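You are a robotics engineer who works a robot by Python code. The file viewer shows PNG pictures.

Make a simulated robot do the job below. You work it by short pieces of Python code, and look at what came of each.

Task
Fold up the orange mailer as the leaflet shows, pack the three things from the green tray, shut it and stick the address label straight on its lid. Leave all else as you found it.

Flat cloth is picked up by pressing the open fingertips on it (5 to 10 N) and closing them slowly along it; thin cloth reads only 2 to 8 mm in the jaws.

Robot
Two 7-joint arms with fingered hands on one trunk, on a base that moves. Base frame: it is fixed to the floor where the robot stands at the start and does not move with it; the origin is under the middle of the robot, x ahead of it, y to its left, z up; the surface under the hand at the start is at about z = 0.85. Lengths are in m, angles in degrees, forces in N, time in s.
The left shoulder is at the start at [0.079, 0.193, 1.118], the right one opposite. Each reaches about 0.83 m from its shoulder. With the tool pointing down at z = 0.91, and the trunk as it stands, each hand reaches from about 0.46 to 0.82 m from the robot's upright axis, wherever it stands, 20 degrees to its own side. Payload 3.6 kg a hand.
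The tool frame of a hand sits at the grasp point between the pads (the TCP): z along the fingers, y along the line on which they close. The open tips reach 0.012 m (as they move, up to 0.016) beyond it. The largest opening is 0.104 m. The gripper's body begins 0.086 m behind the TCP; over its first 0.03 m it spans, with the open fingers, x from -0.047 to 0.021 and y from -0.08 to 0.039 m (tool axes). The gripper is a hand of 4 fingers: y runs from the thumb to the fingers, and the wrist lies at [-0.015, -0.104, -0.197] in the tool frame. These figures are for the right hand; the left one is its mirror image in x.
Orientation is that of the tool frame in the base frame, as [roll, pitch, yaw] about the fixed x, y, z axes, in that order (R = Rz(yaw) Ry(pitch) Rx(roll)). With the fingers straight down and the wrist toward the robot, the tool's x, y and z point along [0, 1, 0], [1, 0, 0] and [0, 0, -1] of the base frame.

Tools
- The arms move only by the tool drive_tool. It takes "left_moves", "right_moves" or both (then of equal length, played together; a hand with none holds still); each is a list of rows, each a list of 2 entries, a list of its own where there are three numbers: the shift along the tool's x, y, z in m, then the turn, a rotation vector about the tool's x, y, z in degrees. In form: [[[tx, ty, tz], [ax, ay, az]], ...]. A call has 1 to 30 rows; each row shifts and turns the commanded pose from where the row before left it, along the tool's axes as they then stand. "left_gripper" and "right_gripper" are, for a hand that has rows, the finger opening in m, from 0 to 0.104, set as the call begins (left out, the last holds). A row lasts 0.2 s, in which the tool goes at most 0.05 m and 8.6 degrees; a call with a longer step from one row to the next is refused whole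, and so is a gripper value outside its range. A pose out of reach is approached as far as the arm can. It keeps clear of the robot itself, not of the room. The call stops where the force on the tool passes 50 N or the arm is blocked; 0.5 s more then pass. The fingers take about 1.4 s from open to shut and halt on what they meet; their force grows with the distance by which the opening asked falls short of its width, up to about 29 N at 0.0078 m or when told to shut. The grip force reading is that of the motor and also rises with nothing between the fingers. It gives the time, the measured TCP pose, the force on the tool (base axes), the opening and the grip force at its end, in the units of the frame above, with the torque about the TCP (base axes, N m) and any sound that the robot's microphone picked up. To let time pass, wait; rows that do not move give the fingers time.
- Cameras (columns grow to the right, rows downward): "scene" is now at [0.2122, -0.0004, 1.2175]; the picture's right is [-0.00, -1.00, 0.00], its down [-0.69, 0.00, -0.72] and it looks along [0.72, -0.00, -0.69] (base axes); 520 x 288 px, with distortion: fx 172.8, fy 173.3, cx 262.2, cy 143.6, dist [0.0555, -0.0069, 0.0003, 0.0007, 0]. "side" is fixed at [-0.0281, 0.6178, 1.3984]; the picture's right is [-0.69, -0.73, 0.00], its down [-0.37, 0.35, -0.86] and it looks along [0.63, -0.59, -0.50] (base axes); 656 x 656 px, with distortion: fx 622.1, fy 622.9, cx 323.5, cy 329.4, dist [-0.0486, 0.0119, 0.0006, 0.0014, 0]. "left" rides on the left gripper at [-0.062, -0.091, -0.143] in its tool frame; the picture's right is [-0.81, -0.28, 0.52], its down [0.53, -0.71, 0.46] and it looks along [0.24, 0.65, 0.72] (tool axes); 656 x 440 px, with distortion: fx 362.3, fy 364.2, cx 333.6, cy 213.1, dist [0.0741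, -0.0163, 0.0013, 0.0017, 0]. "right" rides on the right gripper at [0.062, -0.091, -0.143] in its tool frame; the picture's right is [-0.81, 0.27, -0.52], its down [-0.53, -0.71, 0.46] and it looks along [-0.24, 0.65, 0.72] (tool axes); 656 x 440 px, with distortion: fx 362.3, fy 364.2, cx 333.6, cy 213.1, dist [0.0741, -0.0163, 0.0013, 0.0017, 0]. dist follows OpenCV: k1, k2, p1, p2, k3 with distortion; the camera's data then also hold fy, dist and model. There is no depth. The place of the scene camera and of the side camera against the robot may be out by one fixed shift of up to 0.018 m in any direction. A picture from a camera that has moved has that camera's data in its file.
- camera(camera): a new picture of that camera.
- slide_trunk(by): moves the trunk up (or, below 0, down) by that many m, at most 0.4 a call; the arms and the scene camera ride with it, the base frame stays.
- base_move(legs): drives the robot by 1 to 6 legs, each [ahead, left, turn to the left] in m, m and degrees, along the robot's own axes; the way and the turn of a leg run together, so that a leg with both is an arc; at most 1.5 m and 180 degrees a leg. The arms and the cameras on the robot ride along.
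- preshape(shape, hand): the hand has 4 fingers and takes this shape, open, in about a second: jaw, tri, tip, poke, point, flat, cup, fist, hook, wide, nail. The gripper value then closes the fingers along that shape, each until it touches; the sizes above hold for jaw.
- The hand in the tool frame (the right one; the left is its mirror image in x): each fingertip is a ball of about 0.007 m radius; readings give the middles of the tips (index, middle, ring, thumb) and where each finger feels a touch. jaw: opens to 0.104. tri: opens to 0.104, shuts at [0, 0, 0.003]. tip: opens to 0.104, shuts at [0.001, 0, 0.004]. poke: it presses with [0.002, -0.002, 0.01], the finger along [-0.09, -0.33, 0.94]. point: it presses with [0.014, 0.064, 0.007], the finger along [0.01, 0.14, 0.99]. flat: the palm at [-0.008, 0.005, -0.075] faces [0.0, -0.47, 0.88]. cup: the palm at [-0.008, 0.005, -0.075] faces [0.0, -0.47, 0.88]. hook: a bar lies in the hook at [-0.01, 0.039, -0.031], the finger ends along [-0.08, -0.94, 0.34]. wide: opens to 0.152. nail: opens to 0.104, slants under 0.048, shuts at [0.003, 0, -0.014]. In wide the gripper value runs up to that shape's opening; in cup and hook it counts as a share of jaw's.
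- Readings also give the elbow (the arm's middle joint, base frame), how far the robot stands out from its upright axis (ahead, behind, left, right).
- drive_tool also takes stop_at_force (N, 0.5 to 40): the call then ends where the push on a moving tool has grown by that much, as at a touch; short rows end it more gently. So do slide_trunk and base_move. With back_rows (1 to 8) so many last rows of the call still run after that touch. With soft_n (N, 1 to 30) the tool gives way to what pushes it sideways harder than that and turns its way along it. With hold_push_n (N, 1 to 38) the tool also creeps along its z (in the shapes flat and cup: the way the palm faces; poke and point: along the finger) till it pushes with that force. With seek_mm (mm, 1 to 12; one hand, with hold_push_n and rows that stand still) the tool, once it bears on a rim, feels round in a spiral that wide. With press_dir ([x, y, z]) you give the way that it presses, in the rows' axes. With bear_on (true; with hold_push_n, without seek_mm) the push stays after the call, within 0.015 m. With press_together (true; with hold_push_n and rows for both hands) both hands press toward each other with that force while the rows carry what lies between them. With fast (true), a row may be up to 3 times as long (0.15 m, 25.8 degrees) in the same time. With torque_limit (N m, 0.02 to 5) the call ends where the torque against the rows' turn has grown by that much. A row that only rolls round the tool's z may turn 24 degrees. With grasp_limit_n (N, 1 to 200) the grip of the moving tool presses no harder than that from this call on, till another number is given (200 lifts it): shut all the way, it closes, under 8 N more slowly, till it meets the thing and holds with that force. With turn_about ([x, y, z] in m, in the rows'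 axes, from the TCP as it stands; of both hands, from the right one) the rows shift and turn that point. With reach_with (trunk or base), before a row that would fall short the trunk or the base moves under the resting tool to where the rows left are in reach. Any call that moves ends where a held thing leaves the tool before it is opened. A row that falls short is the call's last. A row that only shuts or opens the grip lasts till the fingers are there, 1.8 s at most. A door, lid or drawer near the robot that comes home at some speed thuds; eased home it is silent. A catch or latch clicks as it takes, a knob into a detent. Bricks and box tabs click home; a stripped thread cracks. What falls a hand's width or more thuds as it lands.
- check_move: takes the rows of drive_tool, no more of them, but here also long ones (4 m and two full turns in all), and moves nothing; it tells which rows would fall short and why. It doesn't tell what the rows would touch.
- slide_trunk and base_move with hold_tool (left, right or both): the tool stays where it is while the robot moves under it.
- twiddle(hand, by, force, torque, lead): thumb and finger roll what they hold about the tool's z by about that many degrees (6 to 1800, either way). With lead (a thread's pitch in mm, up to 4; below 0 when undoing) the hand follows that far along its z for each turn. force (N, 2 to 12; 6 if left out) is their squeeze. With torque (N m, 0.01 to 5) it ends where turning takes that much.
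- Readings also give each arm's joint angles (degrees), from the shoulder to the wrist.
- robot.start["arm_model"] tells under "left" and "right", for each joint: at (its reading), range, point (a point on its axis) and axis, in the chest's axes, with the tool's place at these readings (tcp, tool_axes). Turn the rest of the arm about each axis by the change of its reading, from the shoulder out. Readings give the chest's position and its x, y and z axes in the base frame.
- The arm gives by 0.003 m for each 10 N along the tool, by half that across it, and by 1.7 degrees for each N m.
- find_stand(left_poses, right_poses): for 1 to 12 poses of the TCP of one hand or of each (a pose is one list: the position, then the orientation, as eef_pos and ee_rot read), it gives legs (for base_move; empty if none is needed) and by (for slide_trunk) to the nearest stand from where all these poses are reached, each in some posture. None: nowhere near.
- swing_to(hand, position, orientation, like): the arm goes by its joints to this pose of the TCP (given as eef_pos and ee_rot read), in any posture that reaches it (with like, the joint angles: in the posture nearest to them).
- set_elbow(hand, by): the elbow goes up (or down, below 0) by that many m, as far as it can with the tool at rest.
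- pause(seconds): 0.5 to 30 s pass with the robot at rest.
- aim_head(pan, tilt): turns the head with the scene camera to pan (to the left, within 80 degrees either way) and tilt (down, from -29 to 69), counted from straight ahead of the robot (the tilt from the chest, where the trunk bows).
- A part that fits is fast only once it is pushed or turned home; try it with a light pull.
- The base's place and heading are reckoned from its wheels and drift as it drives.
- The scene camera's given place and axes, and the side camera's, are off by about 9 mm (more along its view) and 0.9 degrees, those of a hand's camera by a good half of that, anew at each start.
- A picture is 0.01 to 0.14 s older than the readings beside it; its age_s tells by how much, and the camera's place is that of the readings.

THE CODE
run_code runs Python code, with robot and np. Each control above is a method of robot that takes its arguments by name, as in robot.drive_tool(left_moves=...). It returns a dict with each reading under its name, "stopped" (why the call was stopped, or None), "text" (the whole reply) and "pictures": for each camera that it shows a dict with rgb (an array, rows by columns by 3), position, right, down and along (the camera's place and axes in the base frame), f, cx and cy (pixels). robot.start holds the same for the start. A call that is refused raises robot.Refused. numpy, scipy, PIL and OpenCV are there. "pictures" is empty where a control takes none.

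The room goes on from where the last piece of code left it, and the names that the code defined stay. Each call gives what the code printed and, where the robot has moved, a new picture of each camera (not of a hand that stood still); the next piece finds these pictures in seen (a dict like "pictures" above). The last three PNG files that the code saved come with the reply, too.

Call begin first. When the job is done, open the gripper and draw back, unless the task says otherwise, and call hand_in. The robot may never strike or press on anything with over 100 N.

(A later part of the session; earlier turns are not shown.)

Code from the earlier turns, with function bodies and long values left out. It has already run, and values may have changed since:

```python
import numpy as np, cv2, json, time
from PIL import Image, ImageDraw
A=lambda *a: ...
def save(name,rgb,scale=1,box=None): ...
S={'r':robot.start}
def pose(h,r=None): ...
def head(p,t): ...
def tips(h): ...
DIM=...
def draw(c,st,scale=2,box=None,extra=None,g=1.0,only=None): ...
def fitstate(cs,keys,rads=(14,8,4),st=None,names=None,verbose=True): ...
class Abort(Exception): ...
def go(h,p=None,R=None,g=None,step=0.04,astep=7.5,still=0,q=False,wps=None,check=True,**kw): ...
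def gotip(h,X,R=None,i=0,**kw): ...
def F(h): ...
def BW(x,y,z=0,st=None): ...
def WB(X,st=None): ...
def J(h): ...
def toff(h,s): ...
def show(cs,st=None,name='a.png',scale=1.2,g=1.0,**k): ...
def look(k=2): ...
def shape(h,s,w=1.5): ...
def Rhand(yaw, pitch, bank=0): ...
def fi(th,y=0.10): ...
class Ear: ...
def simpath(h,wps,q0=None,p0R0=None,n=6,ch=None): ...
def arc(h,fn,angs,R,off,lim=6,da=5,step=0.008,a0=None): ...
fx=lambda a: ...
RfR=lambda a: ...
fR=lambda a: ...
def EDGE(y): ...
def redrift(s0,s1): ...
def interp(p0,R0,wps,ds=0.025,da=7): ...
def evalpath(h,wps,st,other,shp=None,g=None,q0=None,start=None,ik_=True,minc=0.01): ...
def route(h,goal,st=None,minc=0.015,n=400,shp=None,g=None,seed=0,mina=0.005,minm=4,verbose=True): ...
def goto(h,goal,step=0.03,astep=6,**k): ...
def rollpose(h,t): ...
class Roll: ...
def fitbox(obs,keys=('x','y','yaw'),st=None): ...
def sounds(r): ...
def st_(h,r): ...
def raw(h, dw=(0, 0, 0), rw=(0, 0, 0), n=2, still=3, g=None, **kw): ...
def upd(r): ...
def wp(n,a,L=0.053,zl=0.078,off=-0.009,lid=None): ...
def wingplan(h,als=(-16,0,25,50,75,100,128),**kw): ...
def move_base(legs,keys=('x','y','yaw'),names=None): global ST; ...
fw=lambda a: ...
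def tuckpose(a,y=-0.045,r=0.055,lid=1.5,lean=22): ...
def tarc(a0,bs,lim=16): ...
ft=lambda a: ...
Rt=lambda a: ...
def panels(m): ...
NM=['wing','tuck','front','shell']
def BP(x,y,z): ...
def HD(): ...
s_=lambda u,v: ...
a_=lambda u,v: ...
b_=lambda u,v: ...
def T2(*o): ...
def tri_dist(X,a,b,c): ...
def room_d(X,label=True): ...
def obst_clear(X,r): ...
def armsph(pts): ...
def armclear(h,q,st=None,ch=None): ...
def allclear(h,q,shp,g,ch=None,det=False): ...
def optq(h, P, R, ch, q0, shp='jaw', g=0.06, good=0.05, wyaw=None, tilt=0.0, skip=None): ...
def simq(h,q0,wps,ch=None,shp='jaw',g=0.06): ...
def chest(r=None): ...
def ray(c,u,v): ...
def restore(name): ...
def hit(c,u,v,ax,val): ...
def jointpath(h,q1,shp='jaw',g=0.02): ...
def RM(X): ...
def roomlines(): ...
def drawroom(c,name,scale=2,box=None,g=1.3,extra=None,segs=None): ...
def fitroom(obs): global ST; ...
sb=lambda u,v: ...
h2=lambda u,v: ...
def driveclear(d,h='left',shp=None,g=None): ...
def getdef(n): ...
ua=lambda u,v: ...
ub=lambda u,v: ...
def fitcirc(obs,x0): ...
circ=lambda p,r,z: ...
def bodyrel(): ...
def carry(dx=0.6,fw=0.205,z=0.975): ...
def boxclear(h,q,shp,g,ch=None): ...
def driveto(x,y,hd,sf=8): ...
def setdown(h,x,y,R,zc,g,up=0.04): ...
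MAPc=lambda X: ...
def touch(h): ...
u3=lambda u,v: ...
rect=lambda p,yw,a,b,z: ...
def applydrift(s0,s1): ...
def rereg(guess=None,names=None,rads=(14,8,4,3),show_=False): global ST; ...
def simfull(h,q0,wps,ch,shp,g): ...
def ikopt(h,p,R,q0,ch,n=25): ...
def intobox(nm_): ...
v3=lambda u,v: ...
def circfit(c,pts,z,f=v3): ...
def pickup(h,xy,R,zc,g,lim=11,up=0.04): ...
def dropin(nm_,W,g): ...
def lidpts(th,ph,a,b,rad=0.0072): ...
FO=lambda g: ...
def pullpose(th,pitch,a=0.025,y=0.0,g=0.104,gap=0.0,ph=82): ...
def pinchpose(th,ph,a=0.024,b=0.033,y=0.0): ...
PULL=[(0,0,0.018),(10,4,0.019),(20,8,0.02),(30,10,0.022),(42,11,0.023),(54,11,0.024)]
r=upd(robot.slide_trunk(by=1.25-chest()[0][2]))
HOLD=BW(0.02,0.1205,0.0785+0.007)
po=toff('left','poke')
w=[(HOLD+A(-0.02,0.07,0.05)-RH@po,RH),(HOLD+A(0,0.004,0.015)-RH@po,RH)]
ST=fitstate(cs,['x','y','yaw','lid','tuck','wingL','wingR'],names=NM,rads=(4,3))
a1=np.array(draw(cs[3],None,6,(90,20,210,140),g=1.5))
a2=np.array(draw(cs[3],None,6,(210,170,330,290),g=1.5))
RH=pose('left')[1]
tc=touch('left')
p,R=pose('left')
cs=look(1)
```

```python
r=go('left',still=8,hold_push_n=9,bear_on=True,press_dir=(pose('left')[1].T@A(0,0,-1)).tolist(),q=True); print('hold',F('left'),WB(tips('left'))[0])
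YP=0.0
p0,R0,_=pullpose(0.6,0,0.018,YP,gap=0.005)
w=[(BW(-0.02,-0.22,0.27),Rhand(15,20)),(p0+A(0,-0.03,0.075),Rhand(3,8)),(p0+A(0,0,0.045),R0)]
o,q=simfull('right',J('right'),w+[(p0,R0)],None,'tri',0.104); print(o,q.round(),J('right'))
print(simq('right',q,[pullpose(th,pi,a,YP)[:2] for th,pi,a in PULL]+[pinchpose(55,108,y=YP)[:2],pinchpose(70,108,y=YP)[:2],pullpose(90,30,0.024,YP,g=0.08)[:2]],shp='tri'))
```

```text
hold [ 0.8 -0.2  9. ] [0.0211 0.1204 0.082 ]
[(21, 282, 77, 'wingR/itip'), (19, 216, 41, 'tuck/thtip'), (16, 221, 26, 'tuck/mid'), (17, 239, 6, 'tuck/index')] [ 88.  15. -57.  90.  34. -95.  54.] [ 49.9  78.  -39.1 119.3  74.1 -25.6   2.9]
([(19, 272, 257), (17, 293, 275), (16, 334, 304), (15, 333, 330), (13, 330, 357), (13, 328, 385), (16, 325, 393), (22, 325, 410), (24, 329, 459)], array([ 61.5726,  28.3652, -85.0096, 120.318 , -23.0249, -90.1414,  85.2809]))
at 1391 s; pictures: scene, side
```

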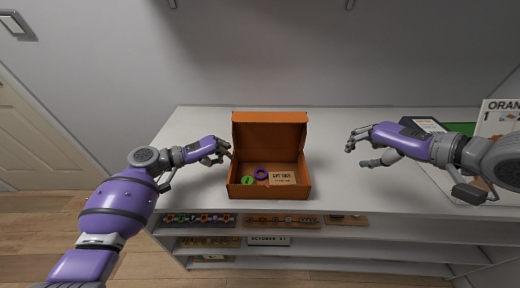

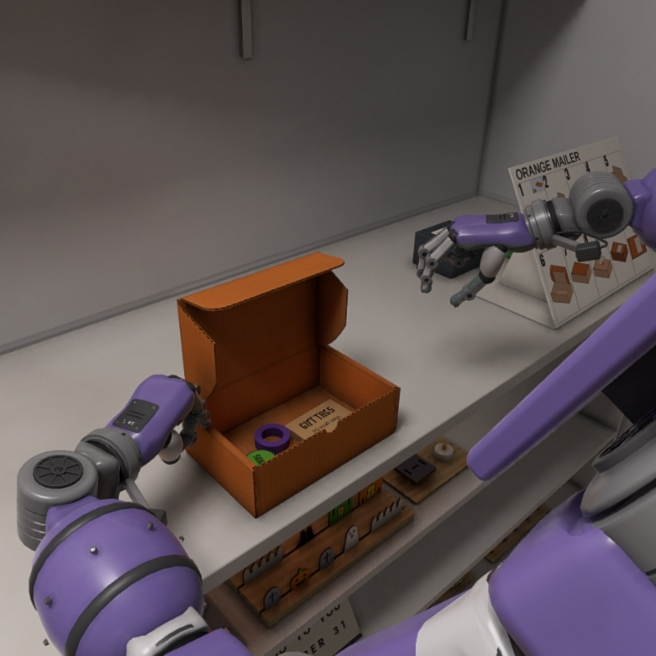

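```python
go('right',wps=w,g=0.104,step=0.025,astep=5,still=2); print(S['r']['right_fingertips'],J('right'),F('left'))
r=go('right',p0,R0,step=0.005,stop_at_force=2); print(WB(tips('right')).round(3),touch('right'))
cs=look(1); show(cs,ST,'b.png',scale=1.0); save('a.png',np.clip(cs[1]['rgb']*1.3,0,255).astype(np.uint8),4,(140,120,460,420))
```

```text
right [0.5264, 0.1622, 1.1093] [179.8, -0.1, 85.8] F [-0.1, 0.8, 0.3] w 0.0976 g 0.1 
[[0.0093, 0.0551, 0.0032], [-0.0085, 0.059, 0.0038], [-0.0245, -0.0062, -0.0553], [0.0006, -0.0591, 0.002]] [ 92.7  13.8 -53.7  88.2  36.2 -99.3  51.9] [-0.4  0.2  9.1]
  right [0.5244, 0.164, 1.0628] [179.8, -0.1, 85.8] F [0.0, -0.4, -0.4] w 0.0976 g 0.0 
[[ 0.092  0.01   0.208]
 [ 0.096 -0.008  0.208]
 [ 0.03  -0.024  0.267]
 [-0.023  0.001  0.209]] None
at 1398 s; pictures: scene, right, side, b.png, a.png
```

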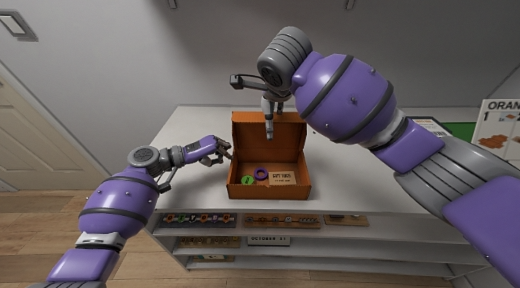

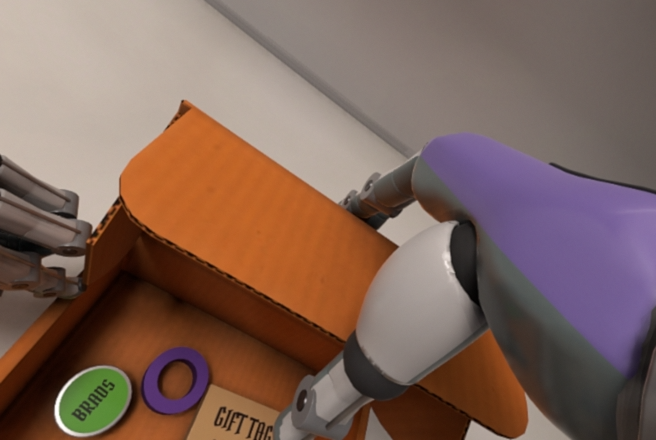

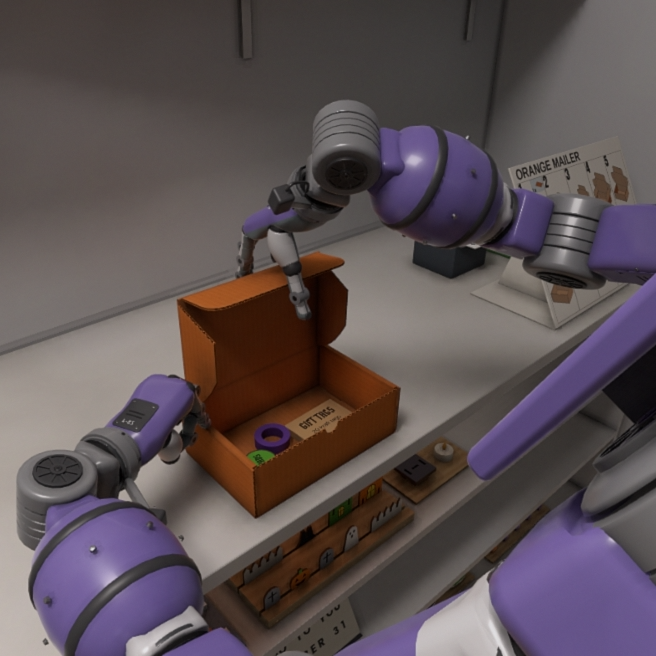

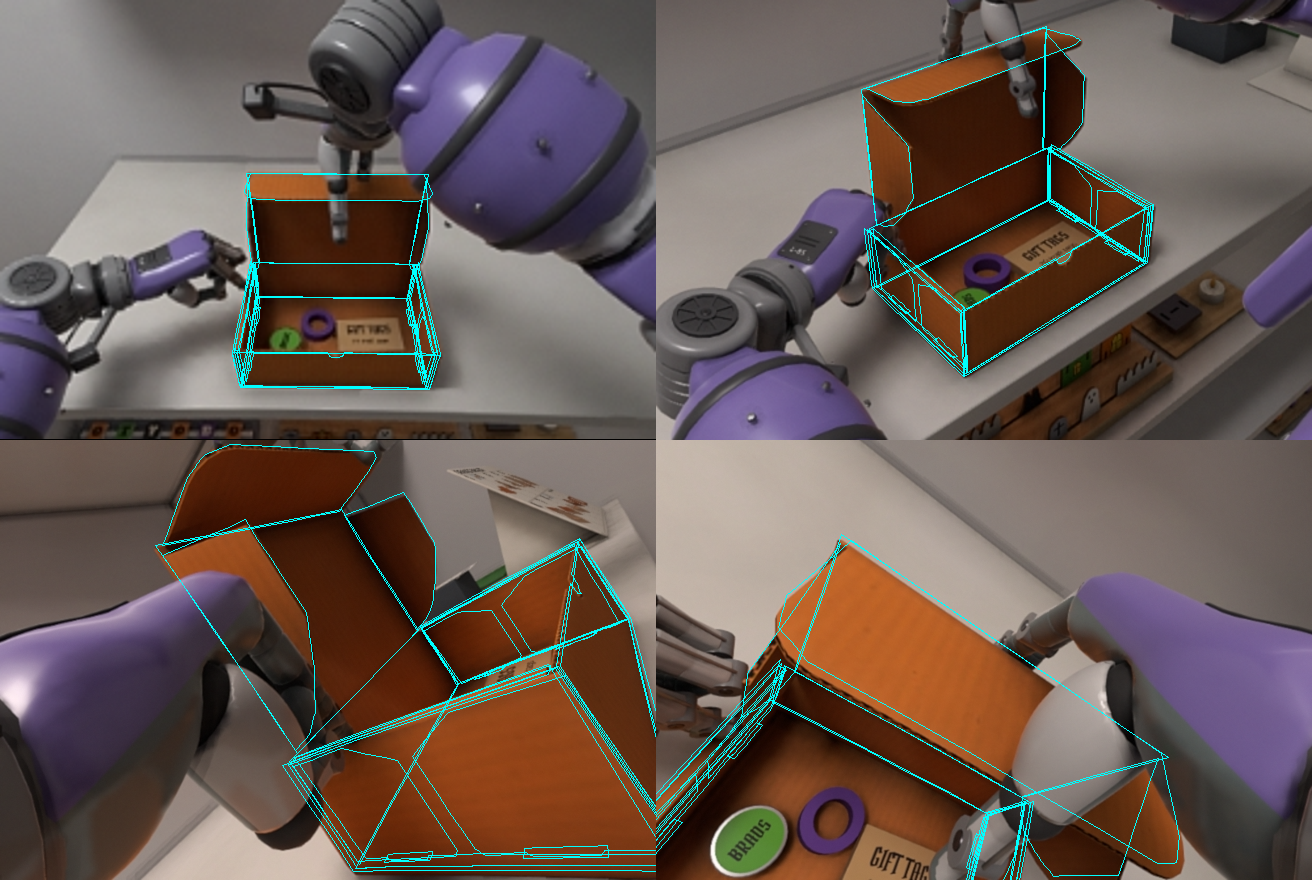

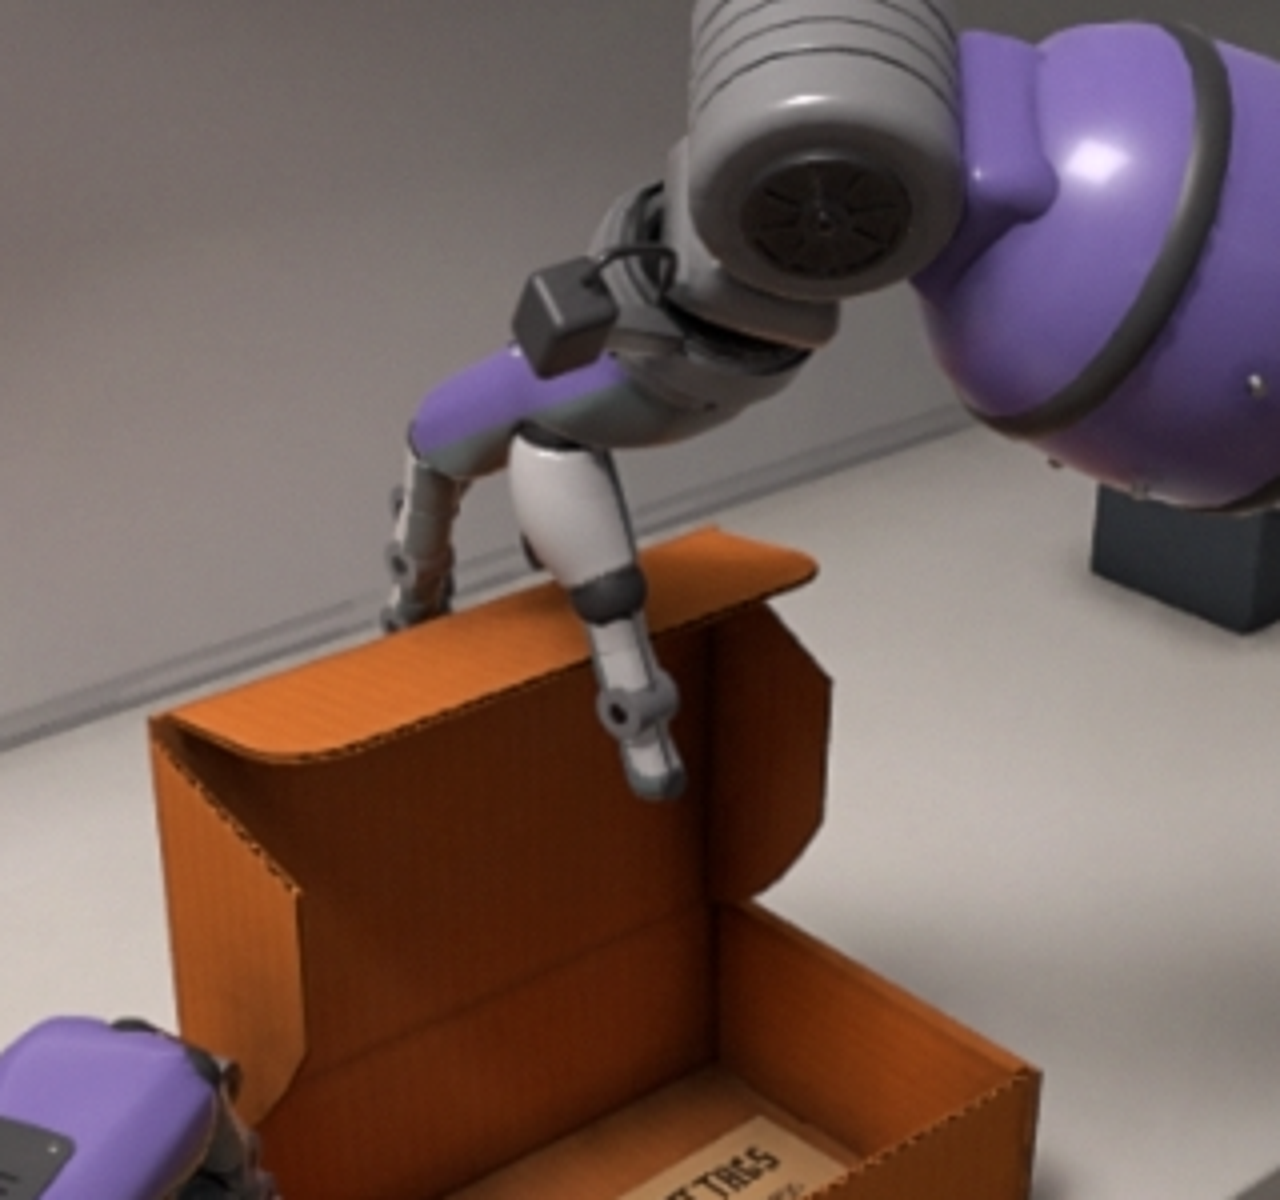

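```python
PT_=np.array(PULL,float)
def pull_at(th,gap=0.001): return pullpose(th,np.interp(th,PT_[:,0],PT_[:,1]),np.interp(th,PT_[:,0],PT_[:,2]),YP,gap=gap)[:2]
def pullto(a0,angs,lim=6):
    for b in angs:
        w=[pull_at(t) for t in np.linspace(a0,b,max(2,int(abs(b-a0)/1.5)+1))[1:]]; a0=b
        r=go('right',wps=w,step=0.005,astep=2,still=3,q=True); f=A(r.get('right_mean force',r['right_wrist_force'])); print(b,f.round(1),F('left'),touch('right'))
        if np.linalg.norm(f)>lim or r['stopped']: raise Abort('high force')
pullto(0,[4,9,14,20])
cs=look(2); s=fitstate(cs,['x','y','yaw','lid','tuck','wingL','wingR'],st=dict(ST,lid=20),names=NM,rads=(10,6,3)); show(cs,s,'b.png',scale=1.0)
```

```text
4 [ 0.4 -0.1  0. ] [-1.3  2.5  9.5] [[0.01, 0.0448, -0.0136], None, None, None]
9 [ 0.5 -0.1  0.2] [-1.6  1.6  9.4] [[0.0094, 0.0469, -0.0123], None, None, None]
14 [0.8 0.  0.8] [-2.2  2.2  7.5] [[0.0091, 0.0422, -0.0123], None, None, None]
20 [1.7 0.1 0.8] [-1.5  2.9  9.3] [[0.0079, 0.0454, 0.0063], None, None, None]
fit {'x': 0.4876, 'y': 0.1664, 'yaw': -4.2, 'lid': 21.8, 'tuck': 76.3, 'wingL': 92.8, 'wingR': 94.6} med 0.48 n 109
at 1407 s; pictures: scene, right, side, b.png
```

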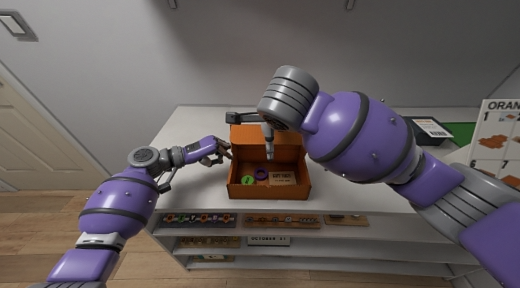

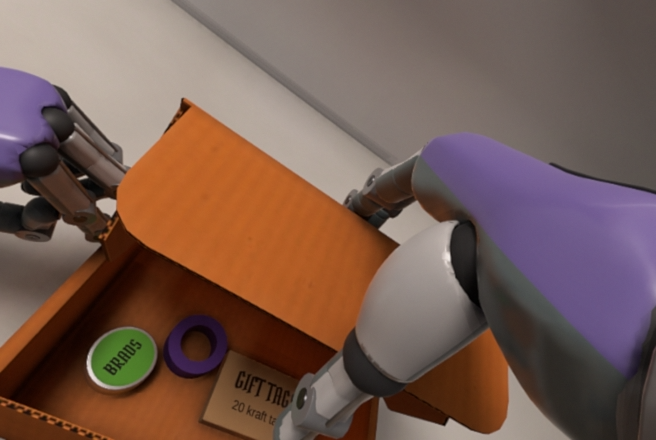

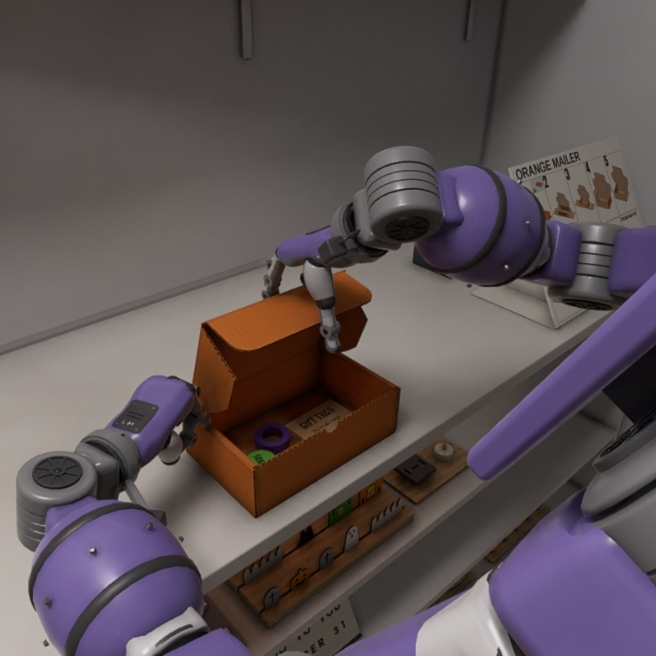

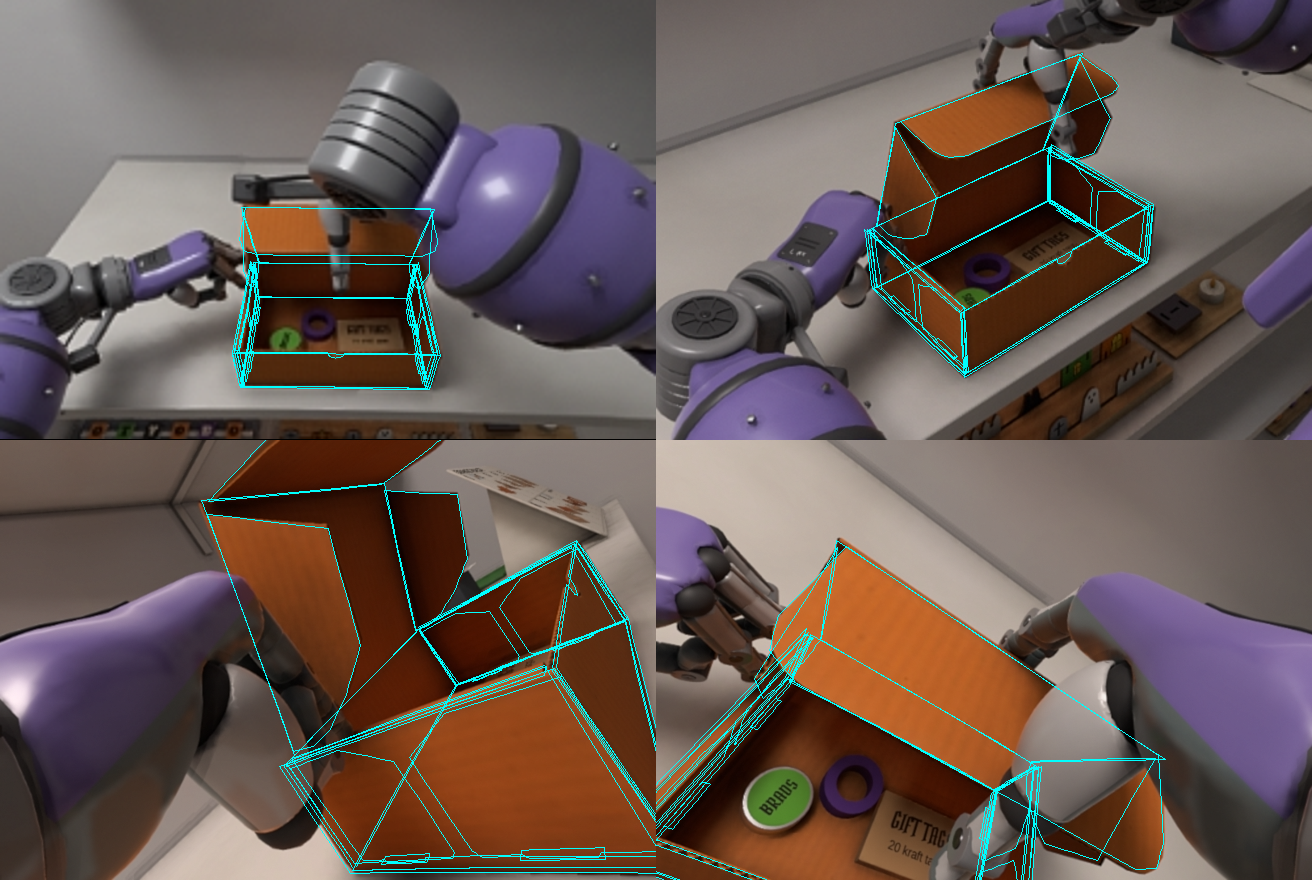

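```python
pullto(20,[28,36,44,51])
cs=look(2); s=fitstate(cs,['x','y','yaw','lid','tuck','wingL','wingR'],st=dict(s,lid=52),names=NM,rads=(10,6,3)); show(cs,s,'b.png',scale=1.0); print(WB(tips('right')).round(3),J('right'))
```

```text
28 [ 1.6 -0.2  1.4] [-1.6  0.9  9.3] [[0.0086, 0.0461, 0.0074], None, None, None]
36 [2.2 0.2 0.7] [-2.4  2.5  9.7] [[0.0086, 0.0439, 0.0076], None, None, None]
44 [ 1.9 -0.7  1.1] [-1.5  1.2  8.3] [[0.0089, 0.0456, 0.0077], None, None, None]
51 [0.5 0.1 1.2] [-2.2  0.7  8.6] [[0.0075, 0.0478, 0.008], None, None, None]
fit {'x': 0.4878, 'y': 0.1662, 'yaw': -4.2, 'lid': 52.6, 'tuck': 74.8, 'wingL': 93.8, 'wingR': 97.4} med 0.4 n 85
[[-0.023  0.009  0.161]
 [-0.016 -0.008  0.164]
 [-0.091 -0.025  0.209]
 [-0.132  0.     0.143]] [  74.    24.3  -65.9  122.5   15.6 -102.1   70.6]
at 1414 s; pictures: scene, right, side, b.png
```

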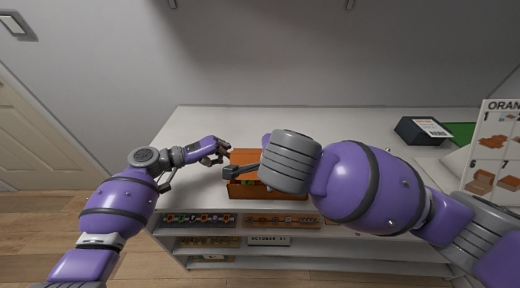

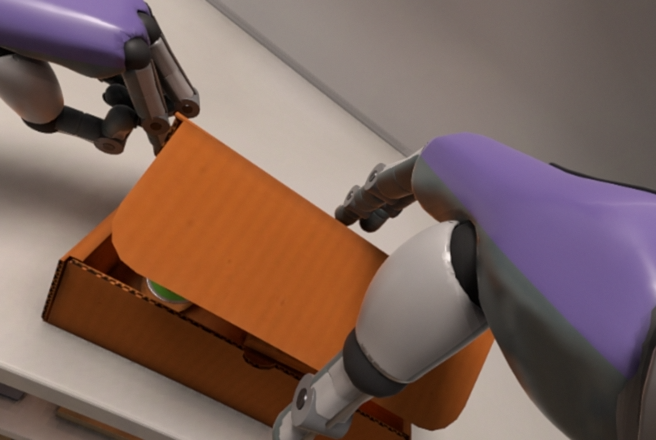

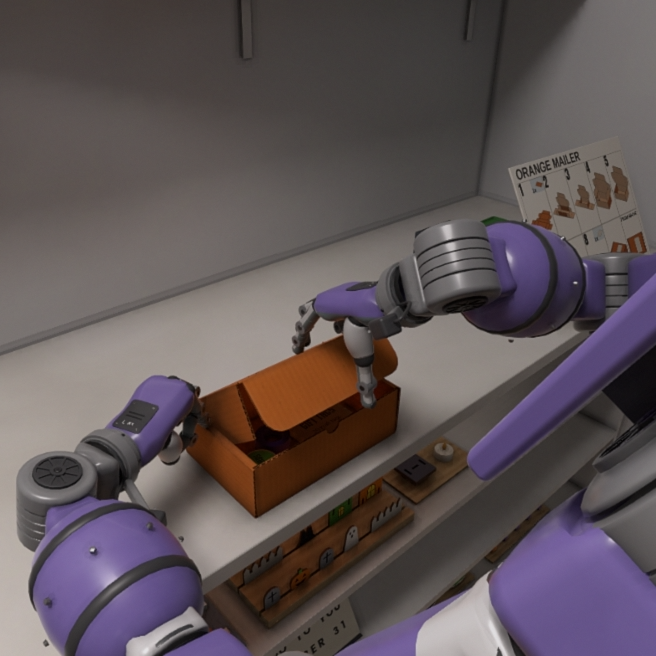

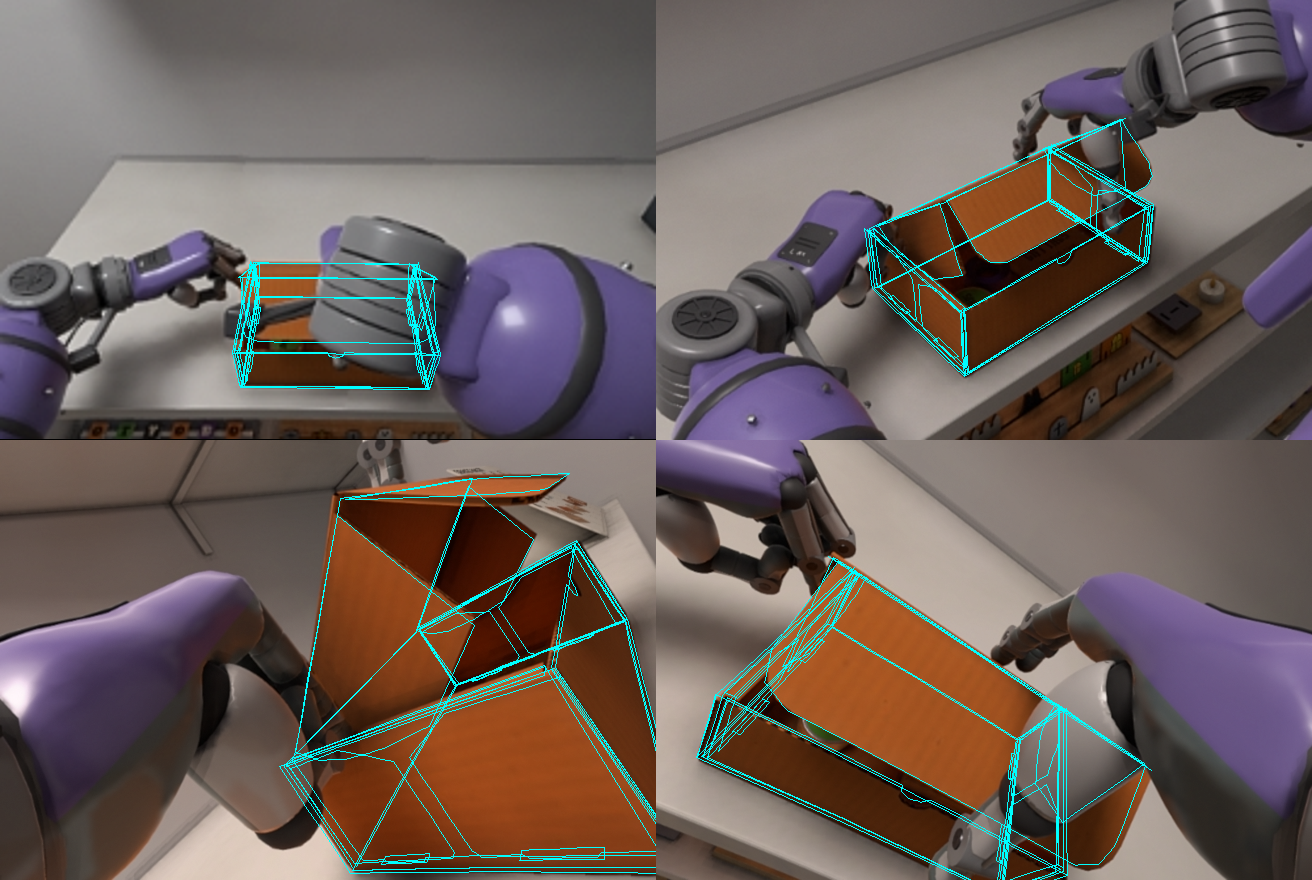

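```python
def fpose(th,pitch,g,a=0.021):
    T,Fp,_=lidpts(th,80,a,0); R=Rhand(0,pitch); return BW(Fp[0],YP,Fp[1])-R@FO(g),R
def rstate():
    t=WB(tips('right')); print('w',S['r']['right_gripper_width'],'grip',S['r'].get('right_grip_force'),'tips',t[[0,1,3]][:,[0,2]].round(4).tolist(),'loc',np.round(S['r']['right_fingertips'],4)[[0,1,3],1].tolist(),'F',F('right'),[x is not None for x in (touch('right') or [])])
for g,pi in ((0.088,11),(0.078,10),(0.068,10),(0.058,9)):
    go('right',*fpose(52.6,pi,g),g=g,step=0.01,still=3,q=True); rstate()
cs=look(1); s=fitstate(cs,['x','y','yaw','lid','tuck'],st=s,names=NM,rads=(6,3)); show(cs,s,'b.png',scale=1.0)
```

```text
w 0.0934 grip 5.3 tips [[-0.021, 0.1594], [-0.021, 0.1605], [-0.1184, 0.1398]] loc [0.052, 0.0522, -0.0474] F [1.8 0.  0.9] [True, True, False, False]
w 0.0884 grip 5.0 tips [[-0.016, 0.1605], [-0.017, 0.1605], [-0.1087, 0.1427]] loc [0.0497, 0.0487, -0.0447] F [ 1.8 -0.4  0.1] [True, True, False, False]
w 0.0809 grip 4.8 tips [[-0.0163, 0.1631], [-0.0164, 0.1625], [-0.1029, 0.1481]] loc [0.0467, 0.0464, -0.0412] F [0.7 0.7 0.9] [True, True, False, False]
w 0.0565 grip 0.1 tips [[-0.021, 0.16], [-0.0209, 0.161], [-0.0915, 0.1504]] loc [0.0361, 0.0363, -0.0351] F [1.  0.3 0.4] [True, False, False, False]
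fit {'x': 0.4863, 'y': 0.1659, 'yaw': -4.8, 'lid': 52.4, 'tuck': 76.0} med 0.52 n 80
at 1419 s; pictures: scene, right, side, b.png
```

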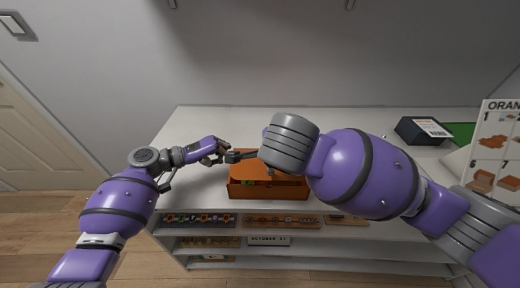

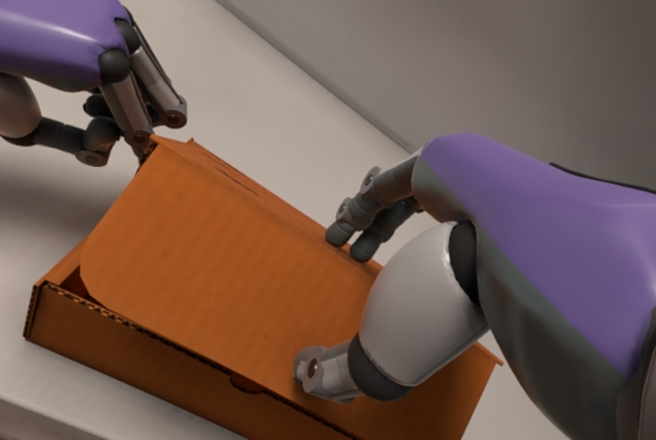

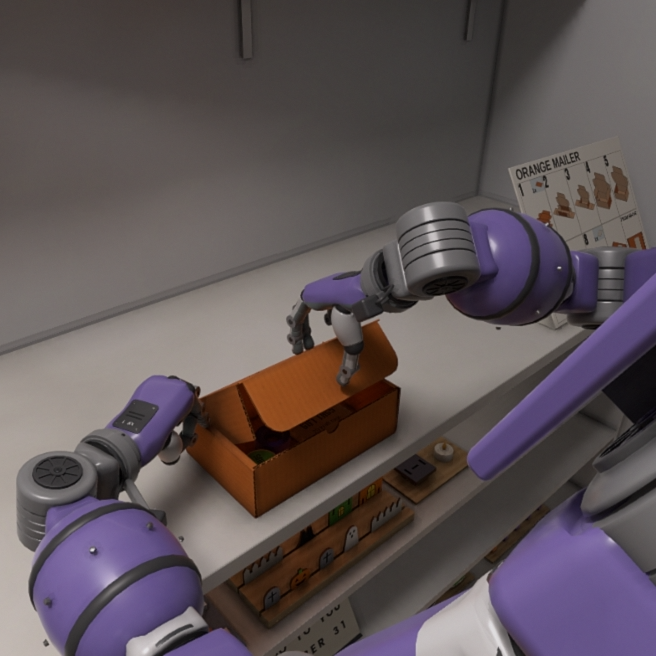

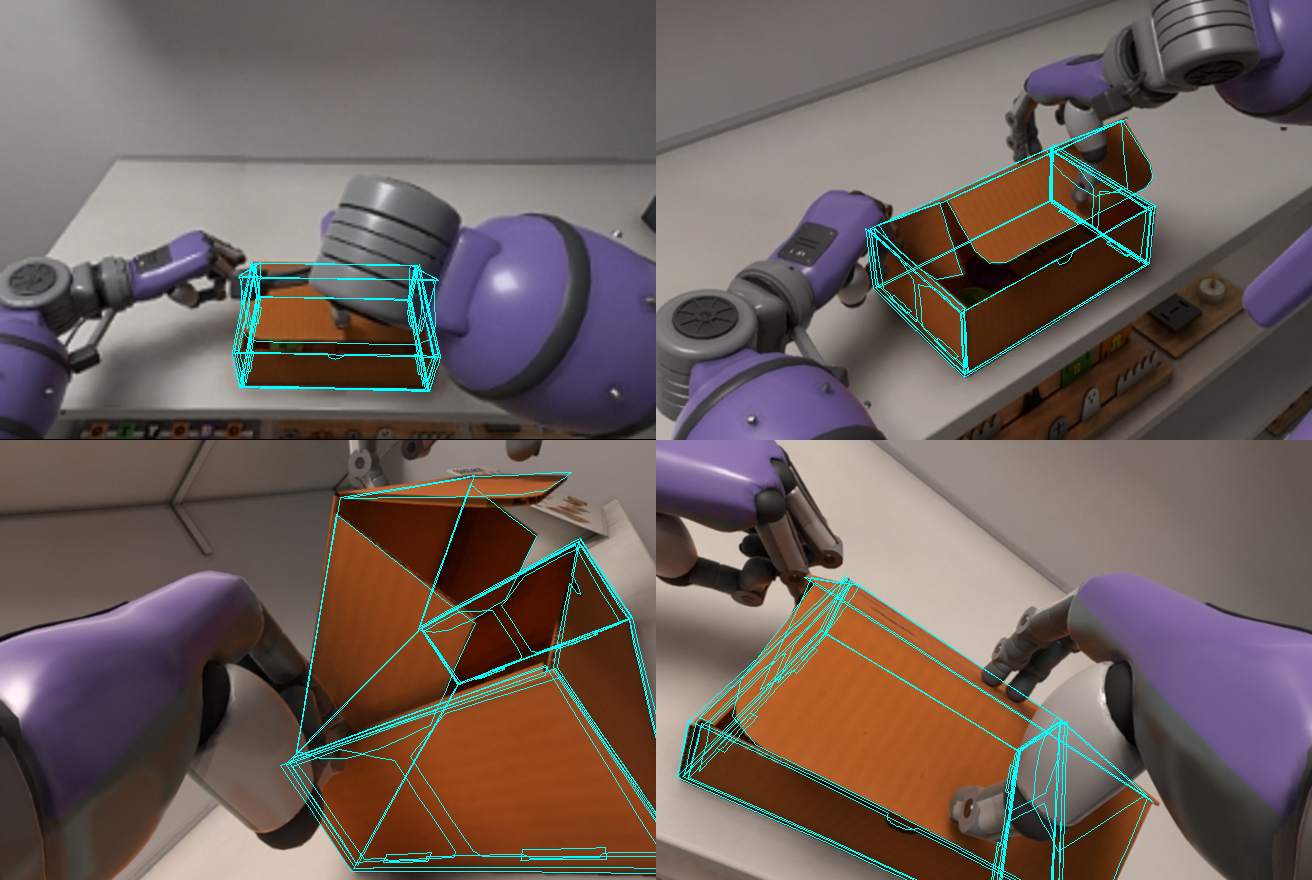

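```python
ST=dict(ST,x=s['x'],y=s['y'],yaw=s['yaw'])
def pinch_at(th,ph,a=0.021,b=0.036,setg=True):
    p,R,g=pinchpose(th,ph,a,b,YP); print((th,ph),'g',round(g,4),end=' ')
    go('right',p,R,g=g if setg else None,step=0.004,astep=2,still=4,q=True); rstate()
pinch_at(52.5,72); pinch_at(52.5,86)
cs=look(1); s=fitstate(cs,['x','y','yaw','lid','tuck'],st=dict(s,tuck=85),names=NM,rads=(10,6,3)); show(cs,s,'b.png',scale=1.0)
```

```text
(52.5, 72) g 0.0428 w 0.0407 grip 0.0 tips [[-0.02, 0.1598], [-0.0196, 0.1597], [-0.0763, 0.1542]] loc [0.0291, 0.0294, -0.0275] F [0.1 0.  1.3] [True, True, False, False]
(52.5, 86) g 0.0405 w 0.0408 grip 0.1 tips [[-0.0198, 0.1617], [-0.021, 0.1603], [-0.0754, 0.1466]] loc [0.0284, 0.0269, -0.0292] F [0.1 0.2 1. ] [False, False, False, True]
fit {'x': 0.4855, 'y': 0.1666, 'yaw': -4.7, 'lid': 52.3, 'tuck': 80.6} med 0.53 n 74
at 1423 s; pictures: scene, right, side, b.png
```

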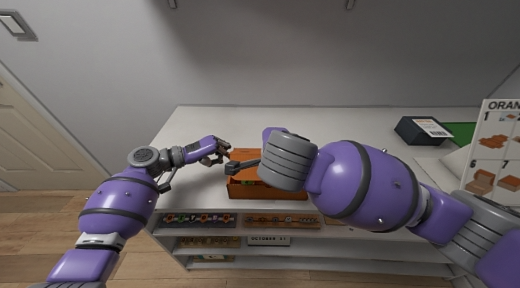

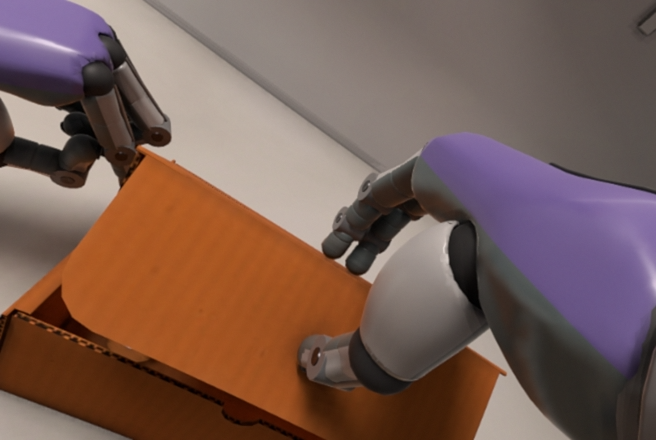

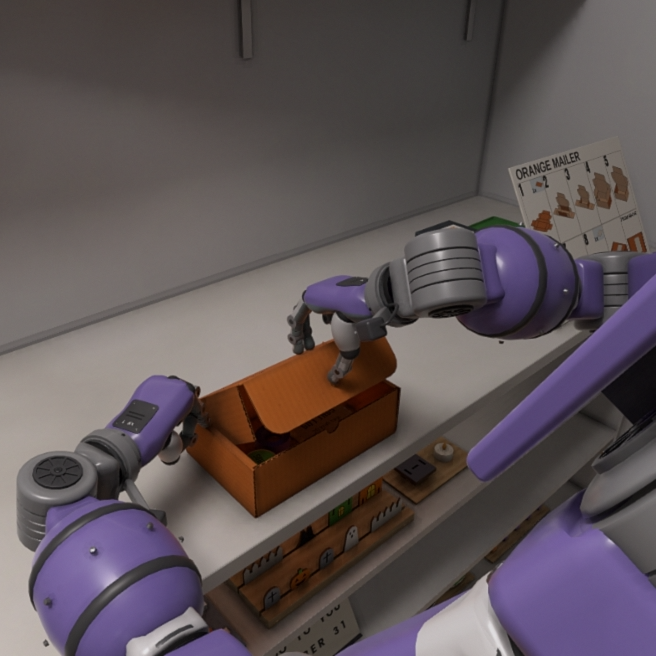

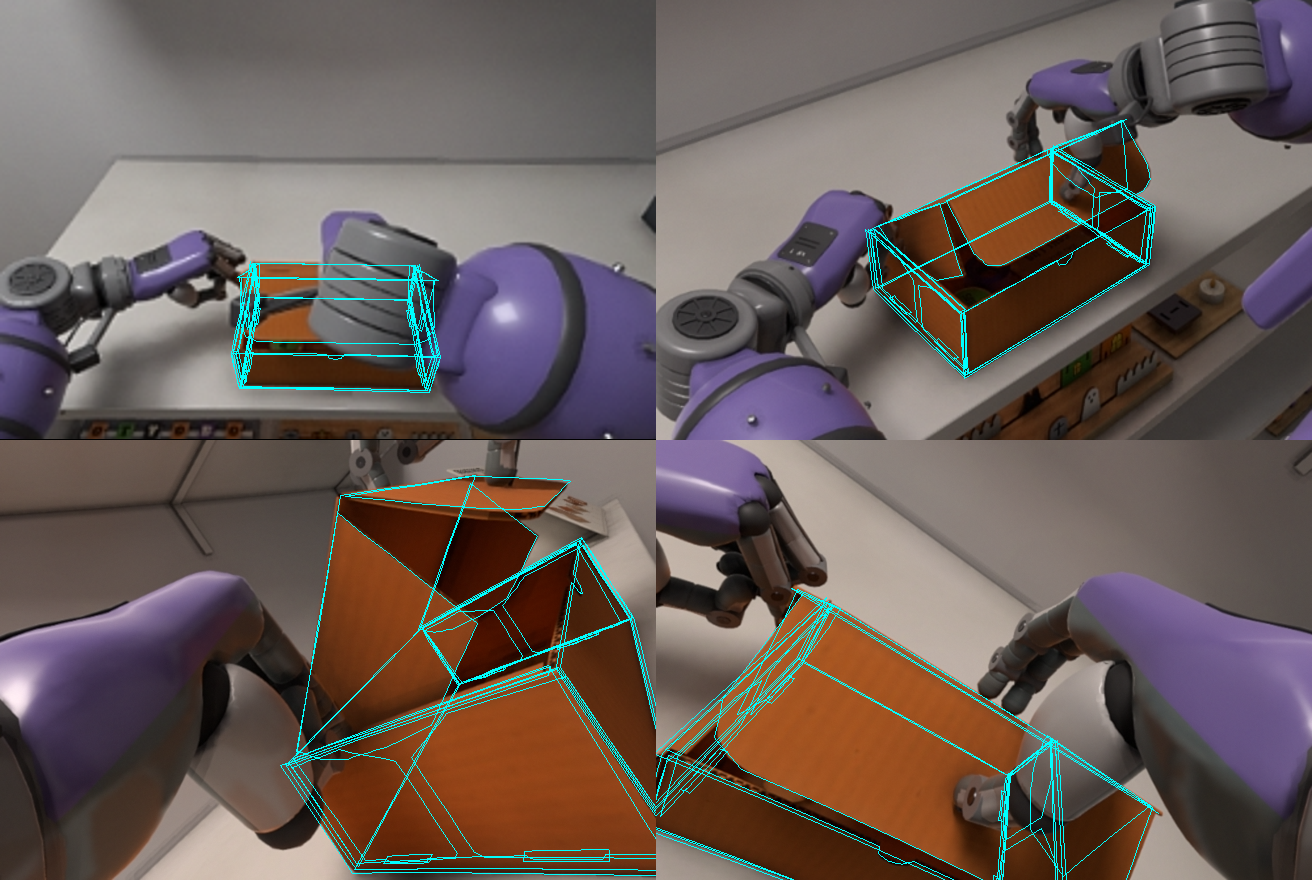

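```python
pinch_at(53,94,b=0.038,setg=False); pinch_at(53,103,b=0.036); pinch_at(53.5,113,b=0.0385,setg=False)
cs=look(2); s=fitstate(cs,['x','y','yaw','lid','tuck'],st=dict(s,tuck=105,lid=54),names=NM,rads=(12,6,3)); show(cs,s,'b.png',scale=1.0)
def tipxz(s): return (lidpts(s['lid'],s['tuck'],0,0)[0]+DIM['Lt']*A(-np.sin(np.radians(s['lid']+s['tuck'])),np.cos(np.radians(s['lid']+s['tuck'])))).round(4)
print(tipxz(s),J('right'))
```

```text
(53, 94) g 0.0404 w 0.0402 grip 0.1 tips [[-0.0206, 0.1609], [-0.0215, 0.1594], [-0.0725, 0.1395]] loc [0.0284, 0.0269, -0.0278] F [-0.8 -0.6  2. ] [False, False, False, True]
(53, 103) g 0.0366 w 0.0371 grip 0.0 tips [[-0.0224, 0.1611], [-0.0227, 0.1601], [-0.0686, 0.1372]] loc [0.025, 0.0243, -0.027] F [-2.4  0.1  1.1] [False, False, False, True]
(53.5, 113) g 0.0357 w 0.0368 grip 0.1 tips [[-0.0204, 0.1594], [-0.0203, 0.1584], [-0.061, 0.1292]] loc [0.025, 0.0243, -0.0257] F [-3.4 -1.   2.5] [False, False, False, True]
fit {'x': 0.4884, 'y': 0.1652, 'yaw': -4.4, 'lid': 54.8, 'tuck': 105.9} med 0.61 n 83
[-0.0688  0.0963] [ 69.5  27.6 -79.5 121.9 -19.1 -90.9  80.1]
at 1428 s; pictures: scene, right, side, b.png
```

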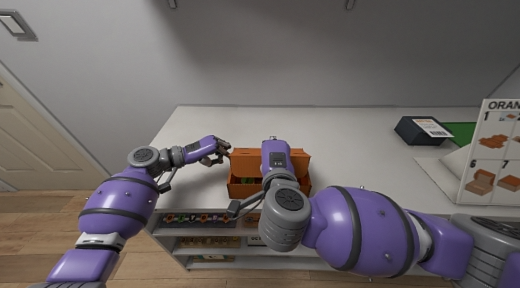

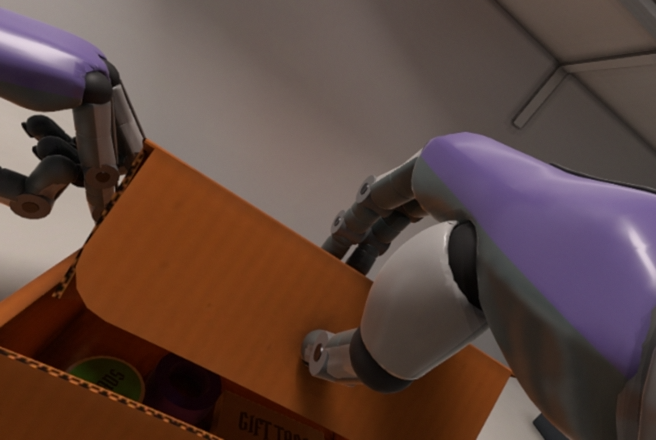

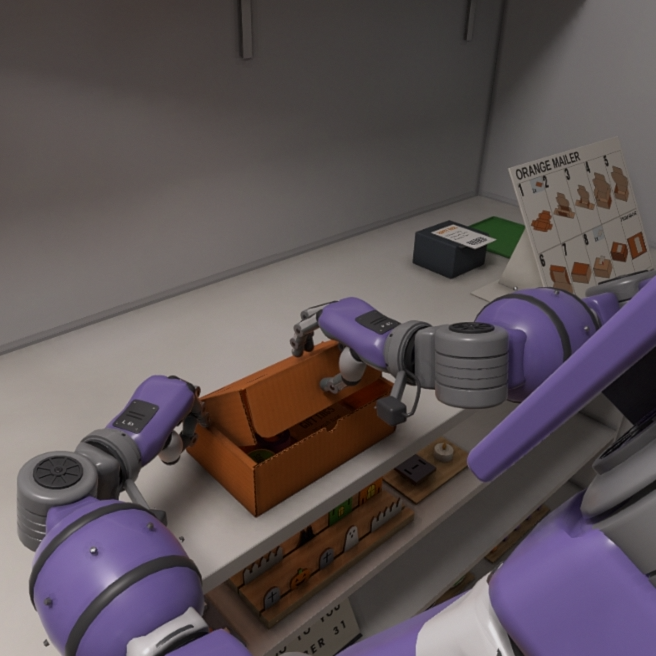

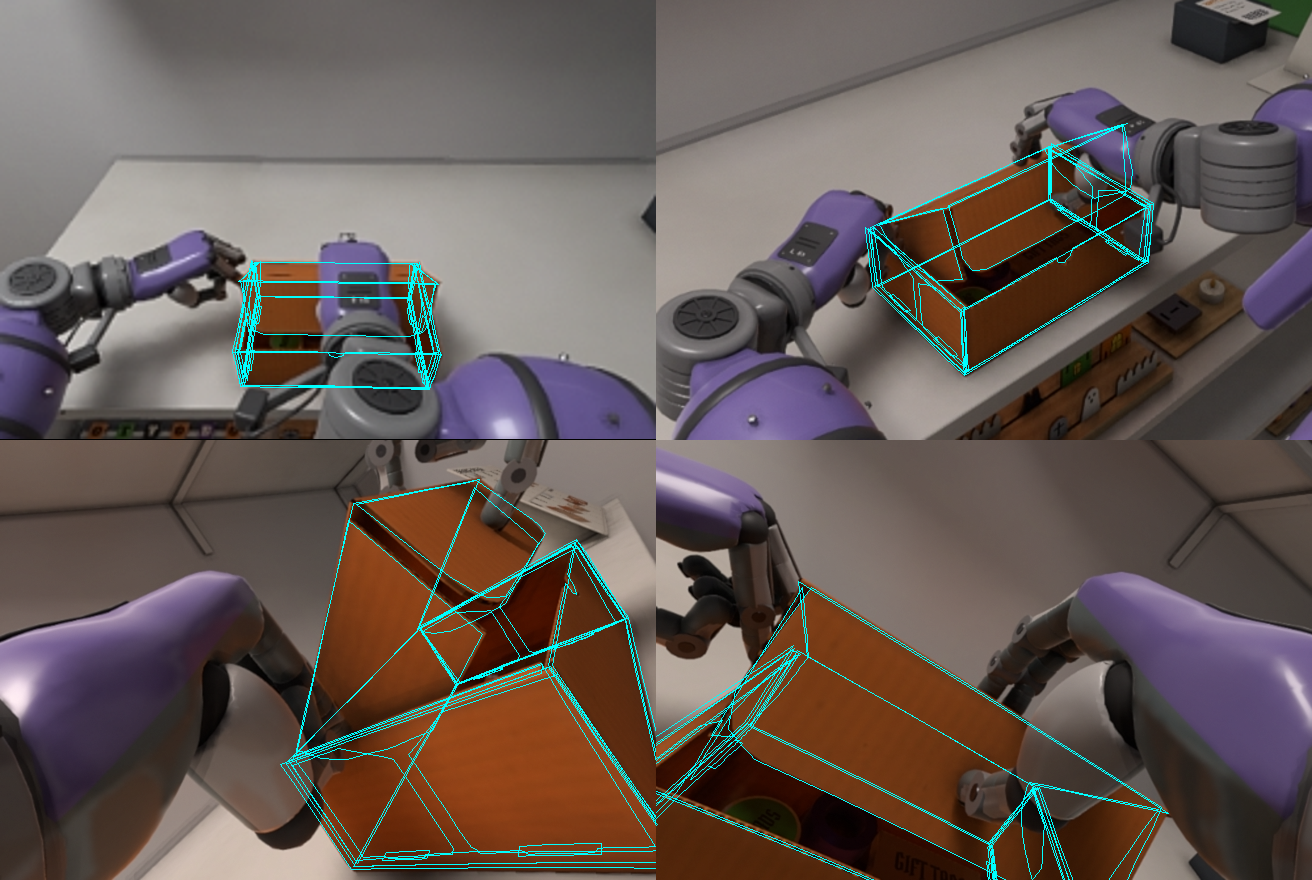

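```python
pinch_at(57,115,b=0.039,setg=False); pinch_at(60.5,115,b=0.039,setg=False)
cs=look(2); s=fitstate(cs,['x','y','yaw','lid','tuck'],st=dict(s,tuck=108,lid=62),names=NM,rads=(10,6,3)); show(cs,s,'b.png',scale=1.0); print(tipxz(s),J('right'))
save('a.png',np.clip(cs[2]['rgb']*1.4,0,255).astype(np.uint8),4,(340,40,656,330))
```

```text
(57, 115) g 0.0354 w 0.0354 grip 0.0 tips [[-0.0284, 0.1529], [-0.0285, 0.1519], [-0.067, 0.1199]] loc [0.025, 0.0243, -0.0258] F [-2.3  0.4  0.5] [False, False, False, True]
(60.5, 115) g 0.0354 w 0.0388 grip 0.8 tips [[-0.0293, 0.1474], [-0.0287, 0.1462], [-0.0666, 0.1109]] loc [0.026, 0.0256, -0.0262] F [-1.6  0.4  1.3] [True, True, False, True]
fit {'x': 0.49, 'y': 0.1629, 'yaw': -3.7, 'lid': 61.4, 'tuck': 107.4} med 0.53 n 77
[-0.0685  0.0788] [ 65.5  28.2 -84.9 119.5 -34.7 -89.2  85.6]
at 1431 s; pictures: scene, right, side, b.png, a.png
```

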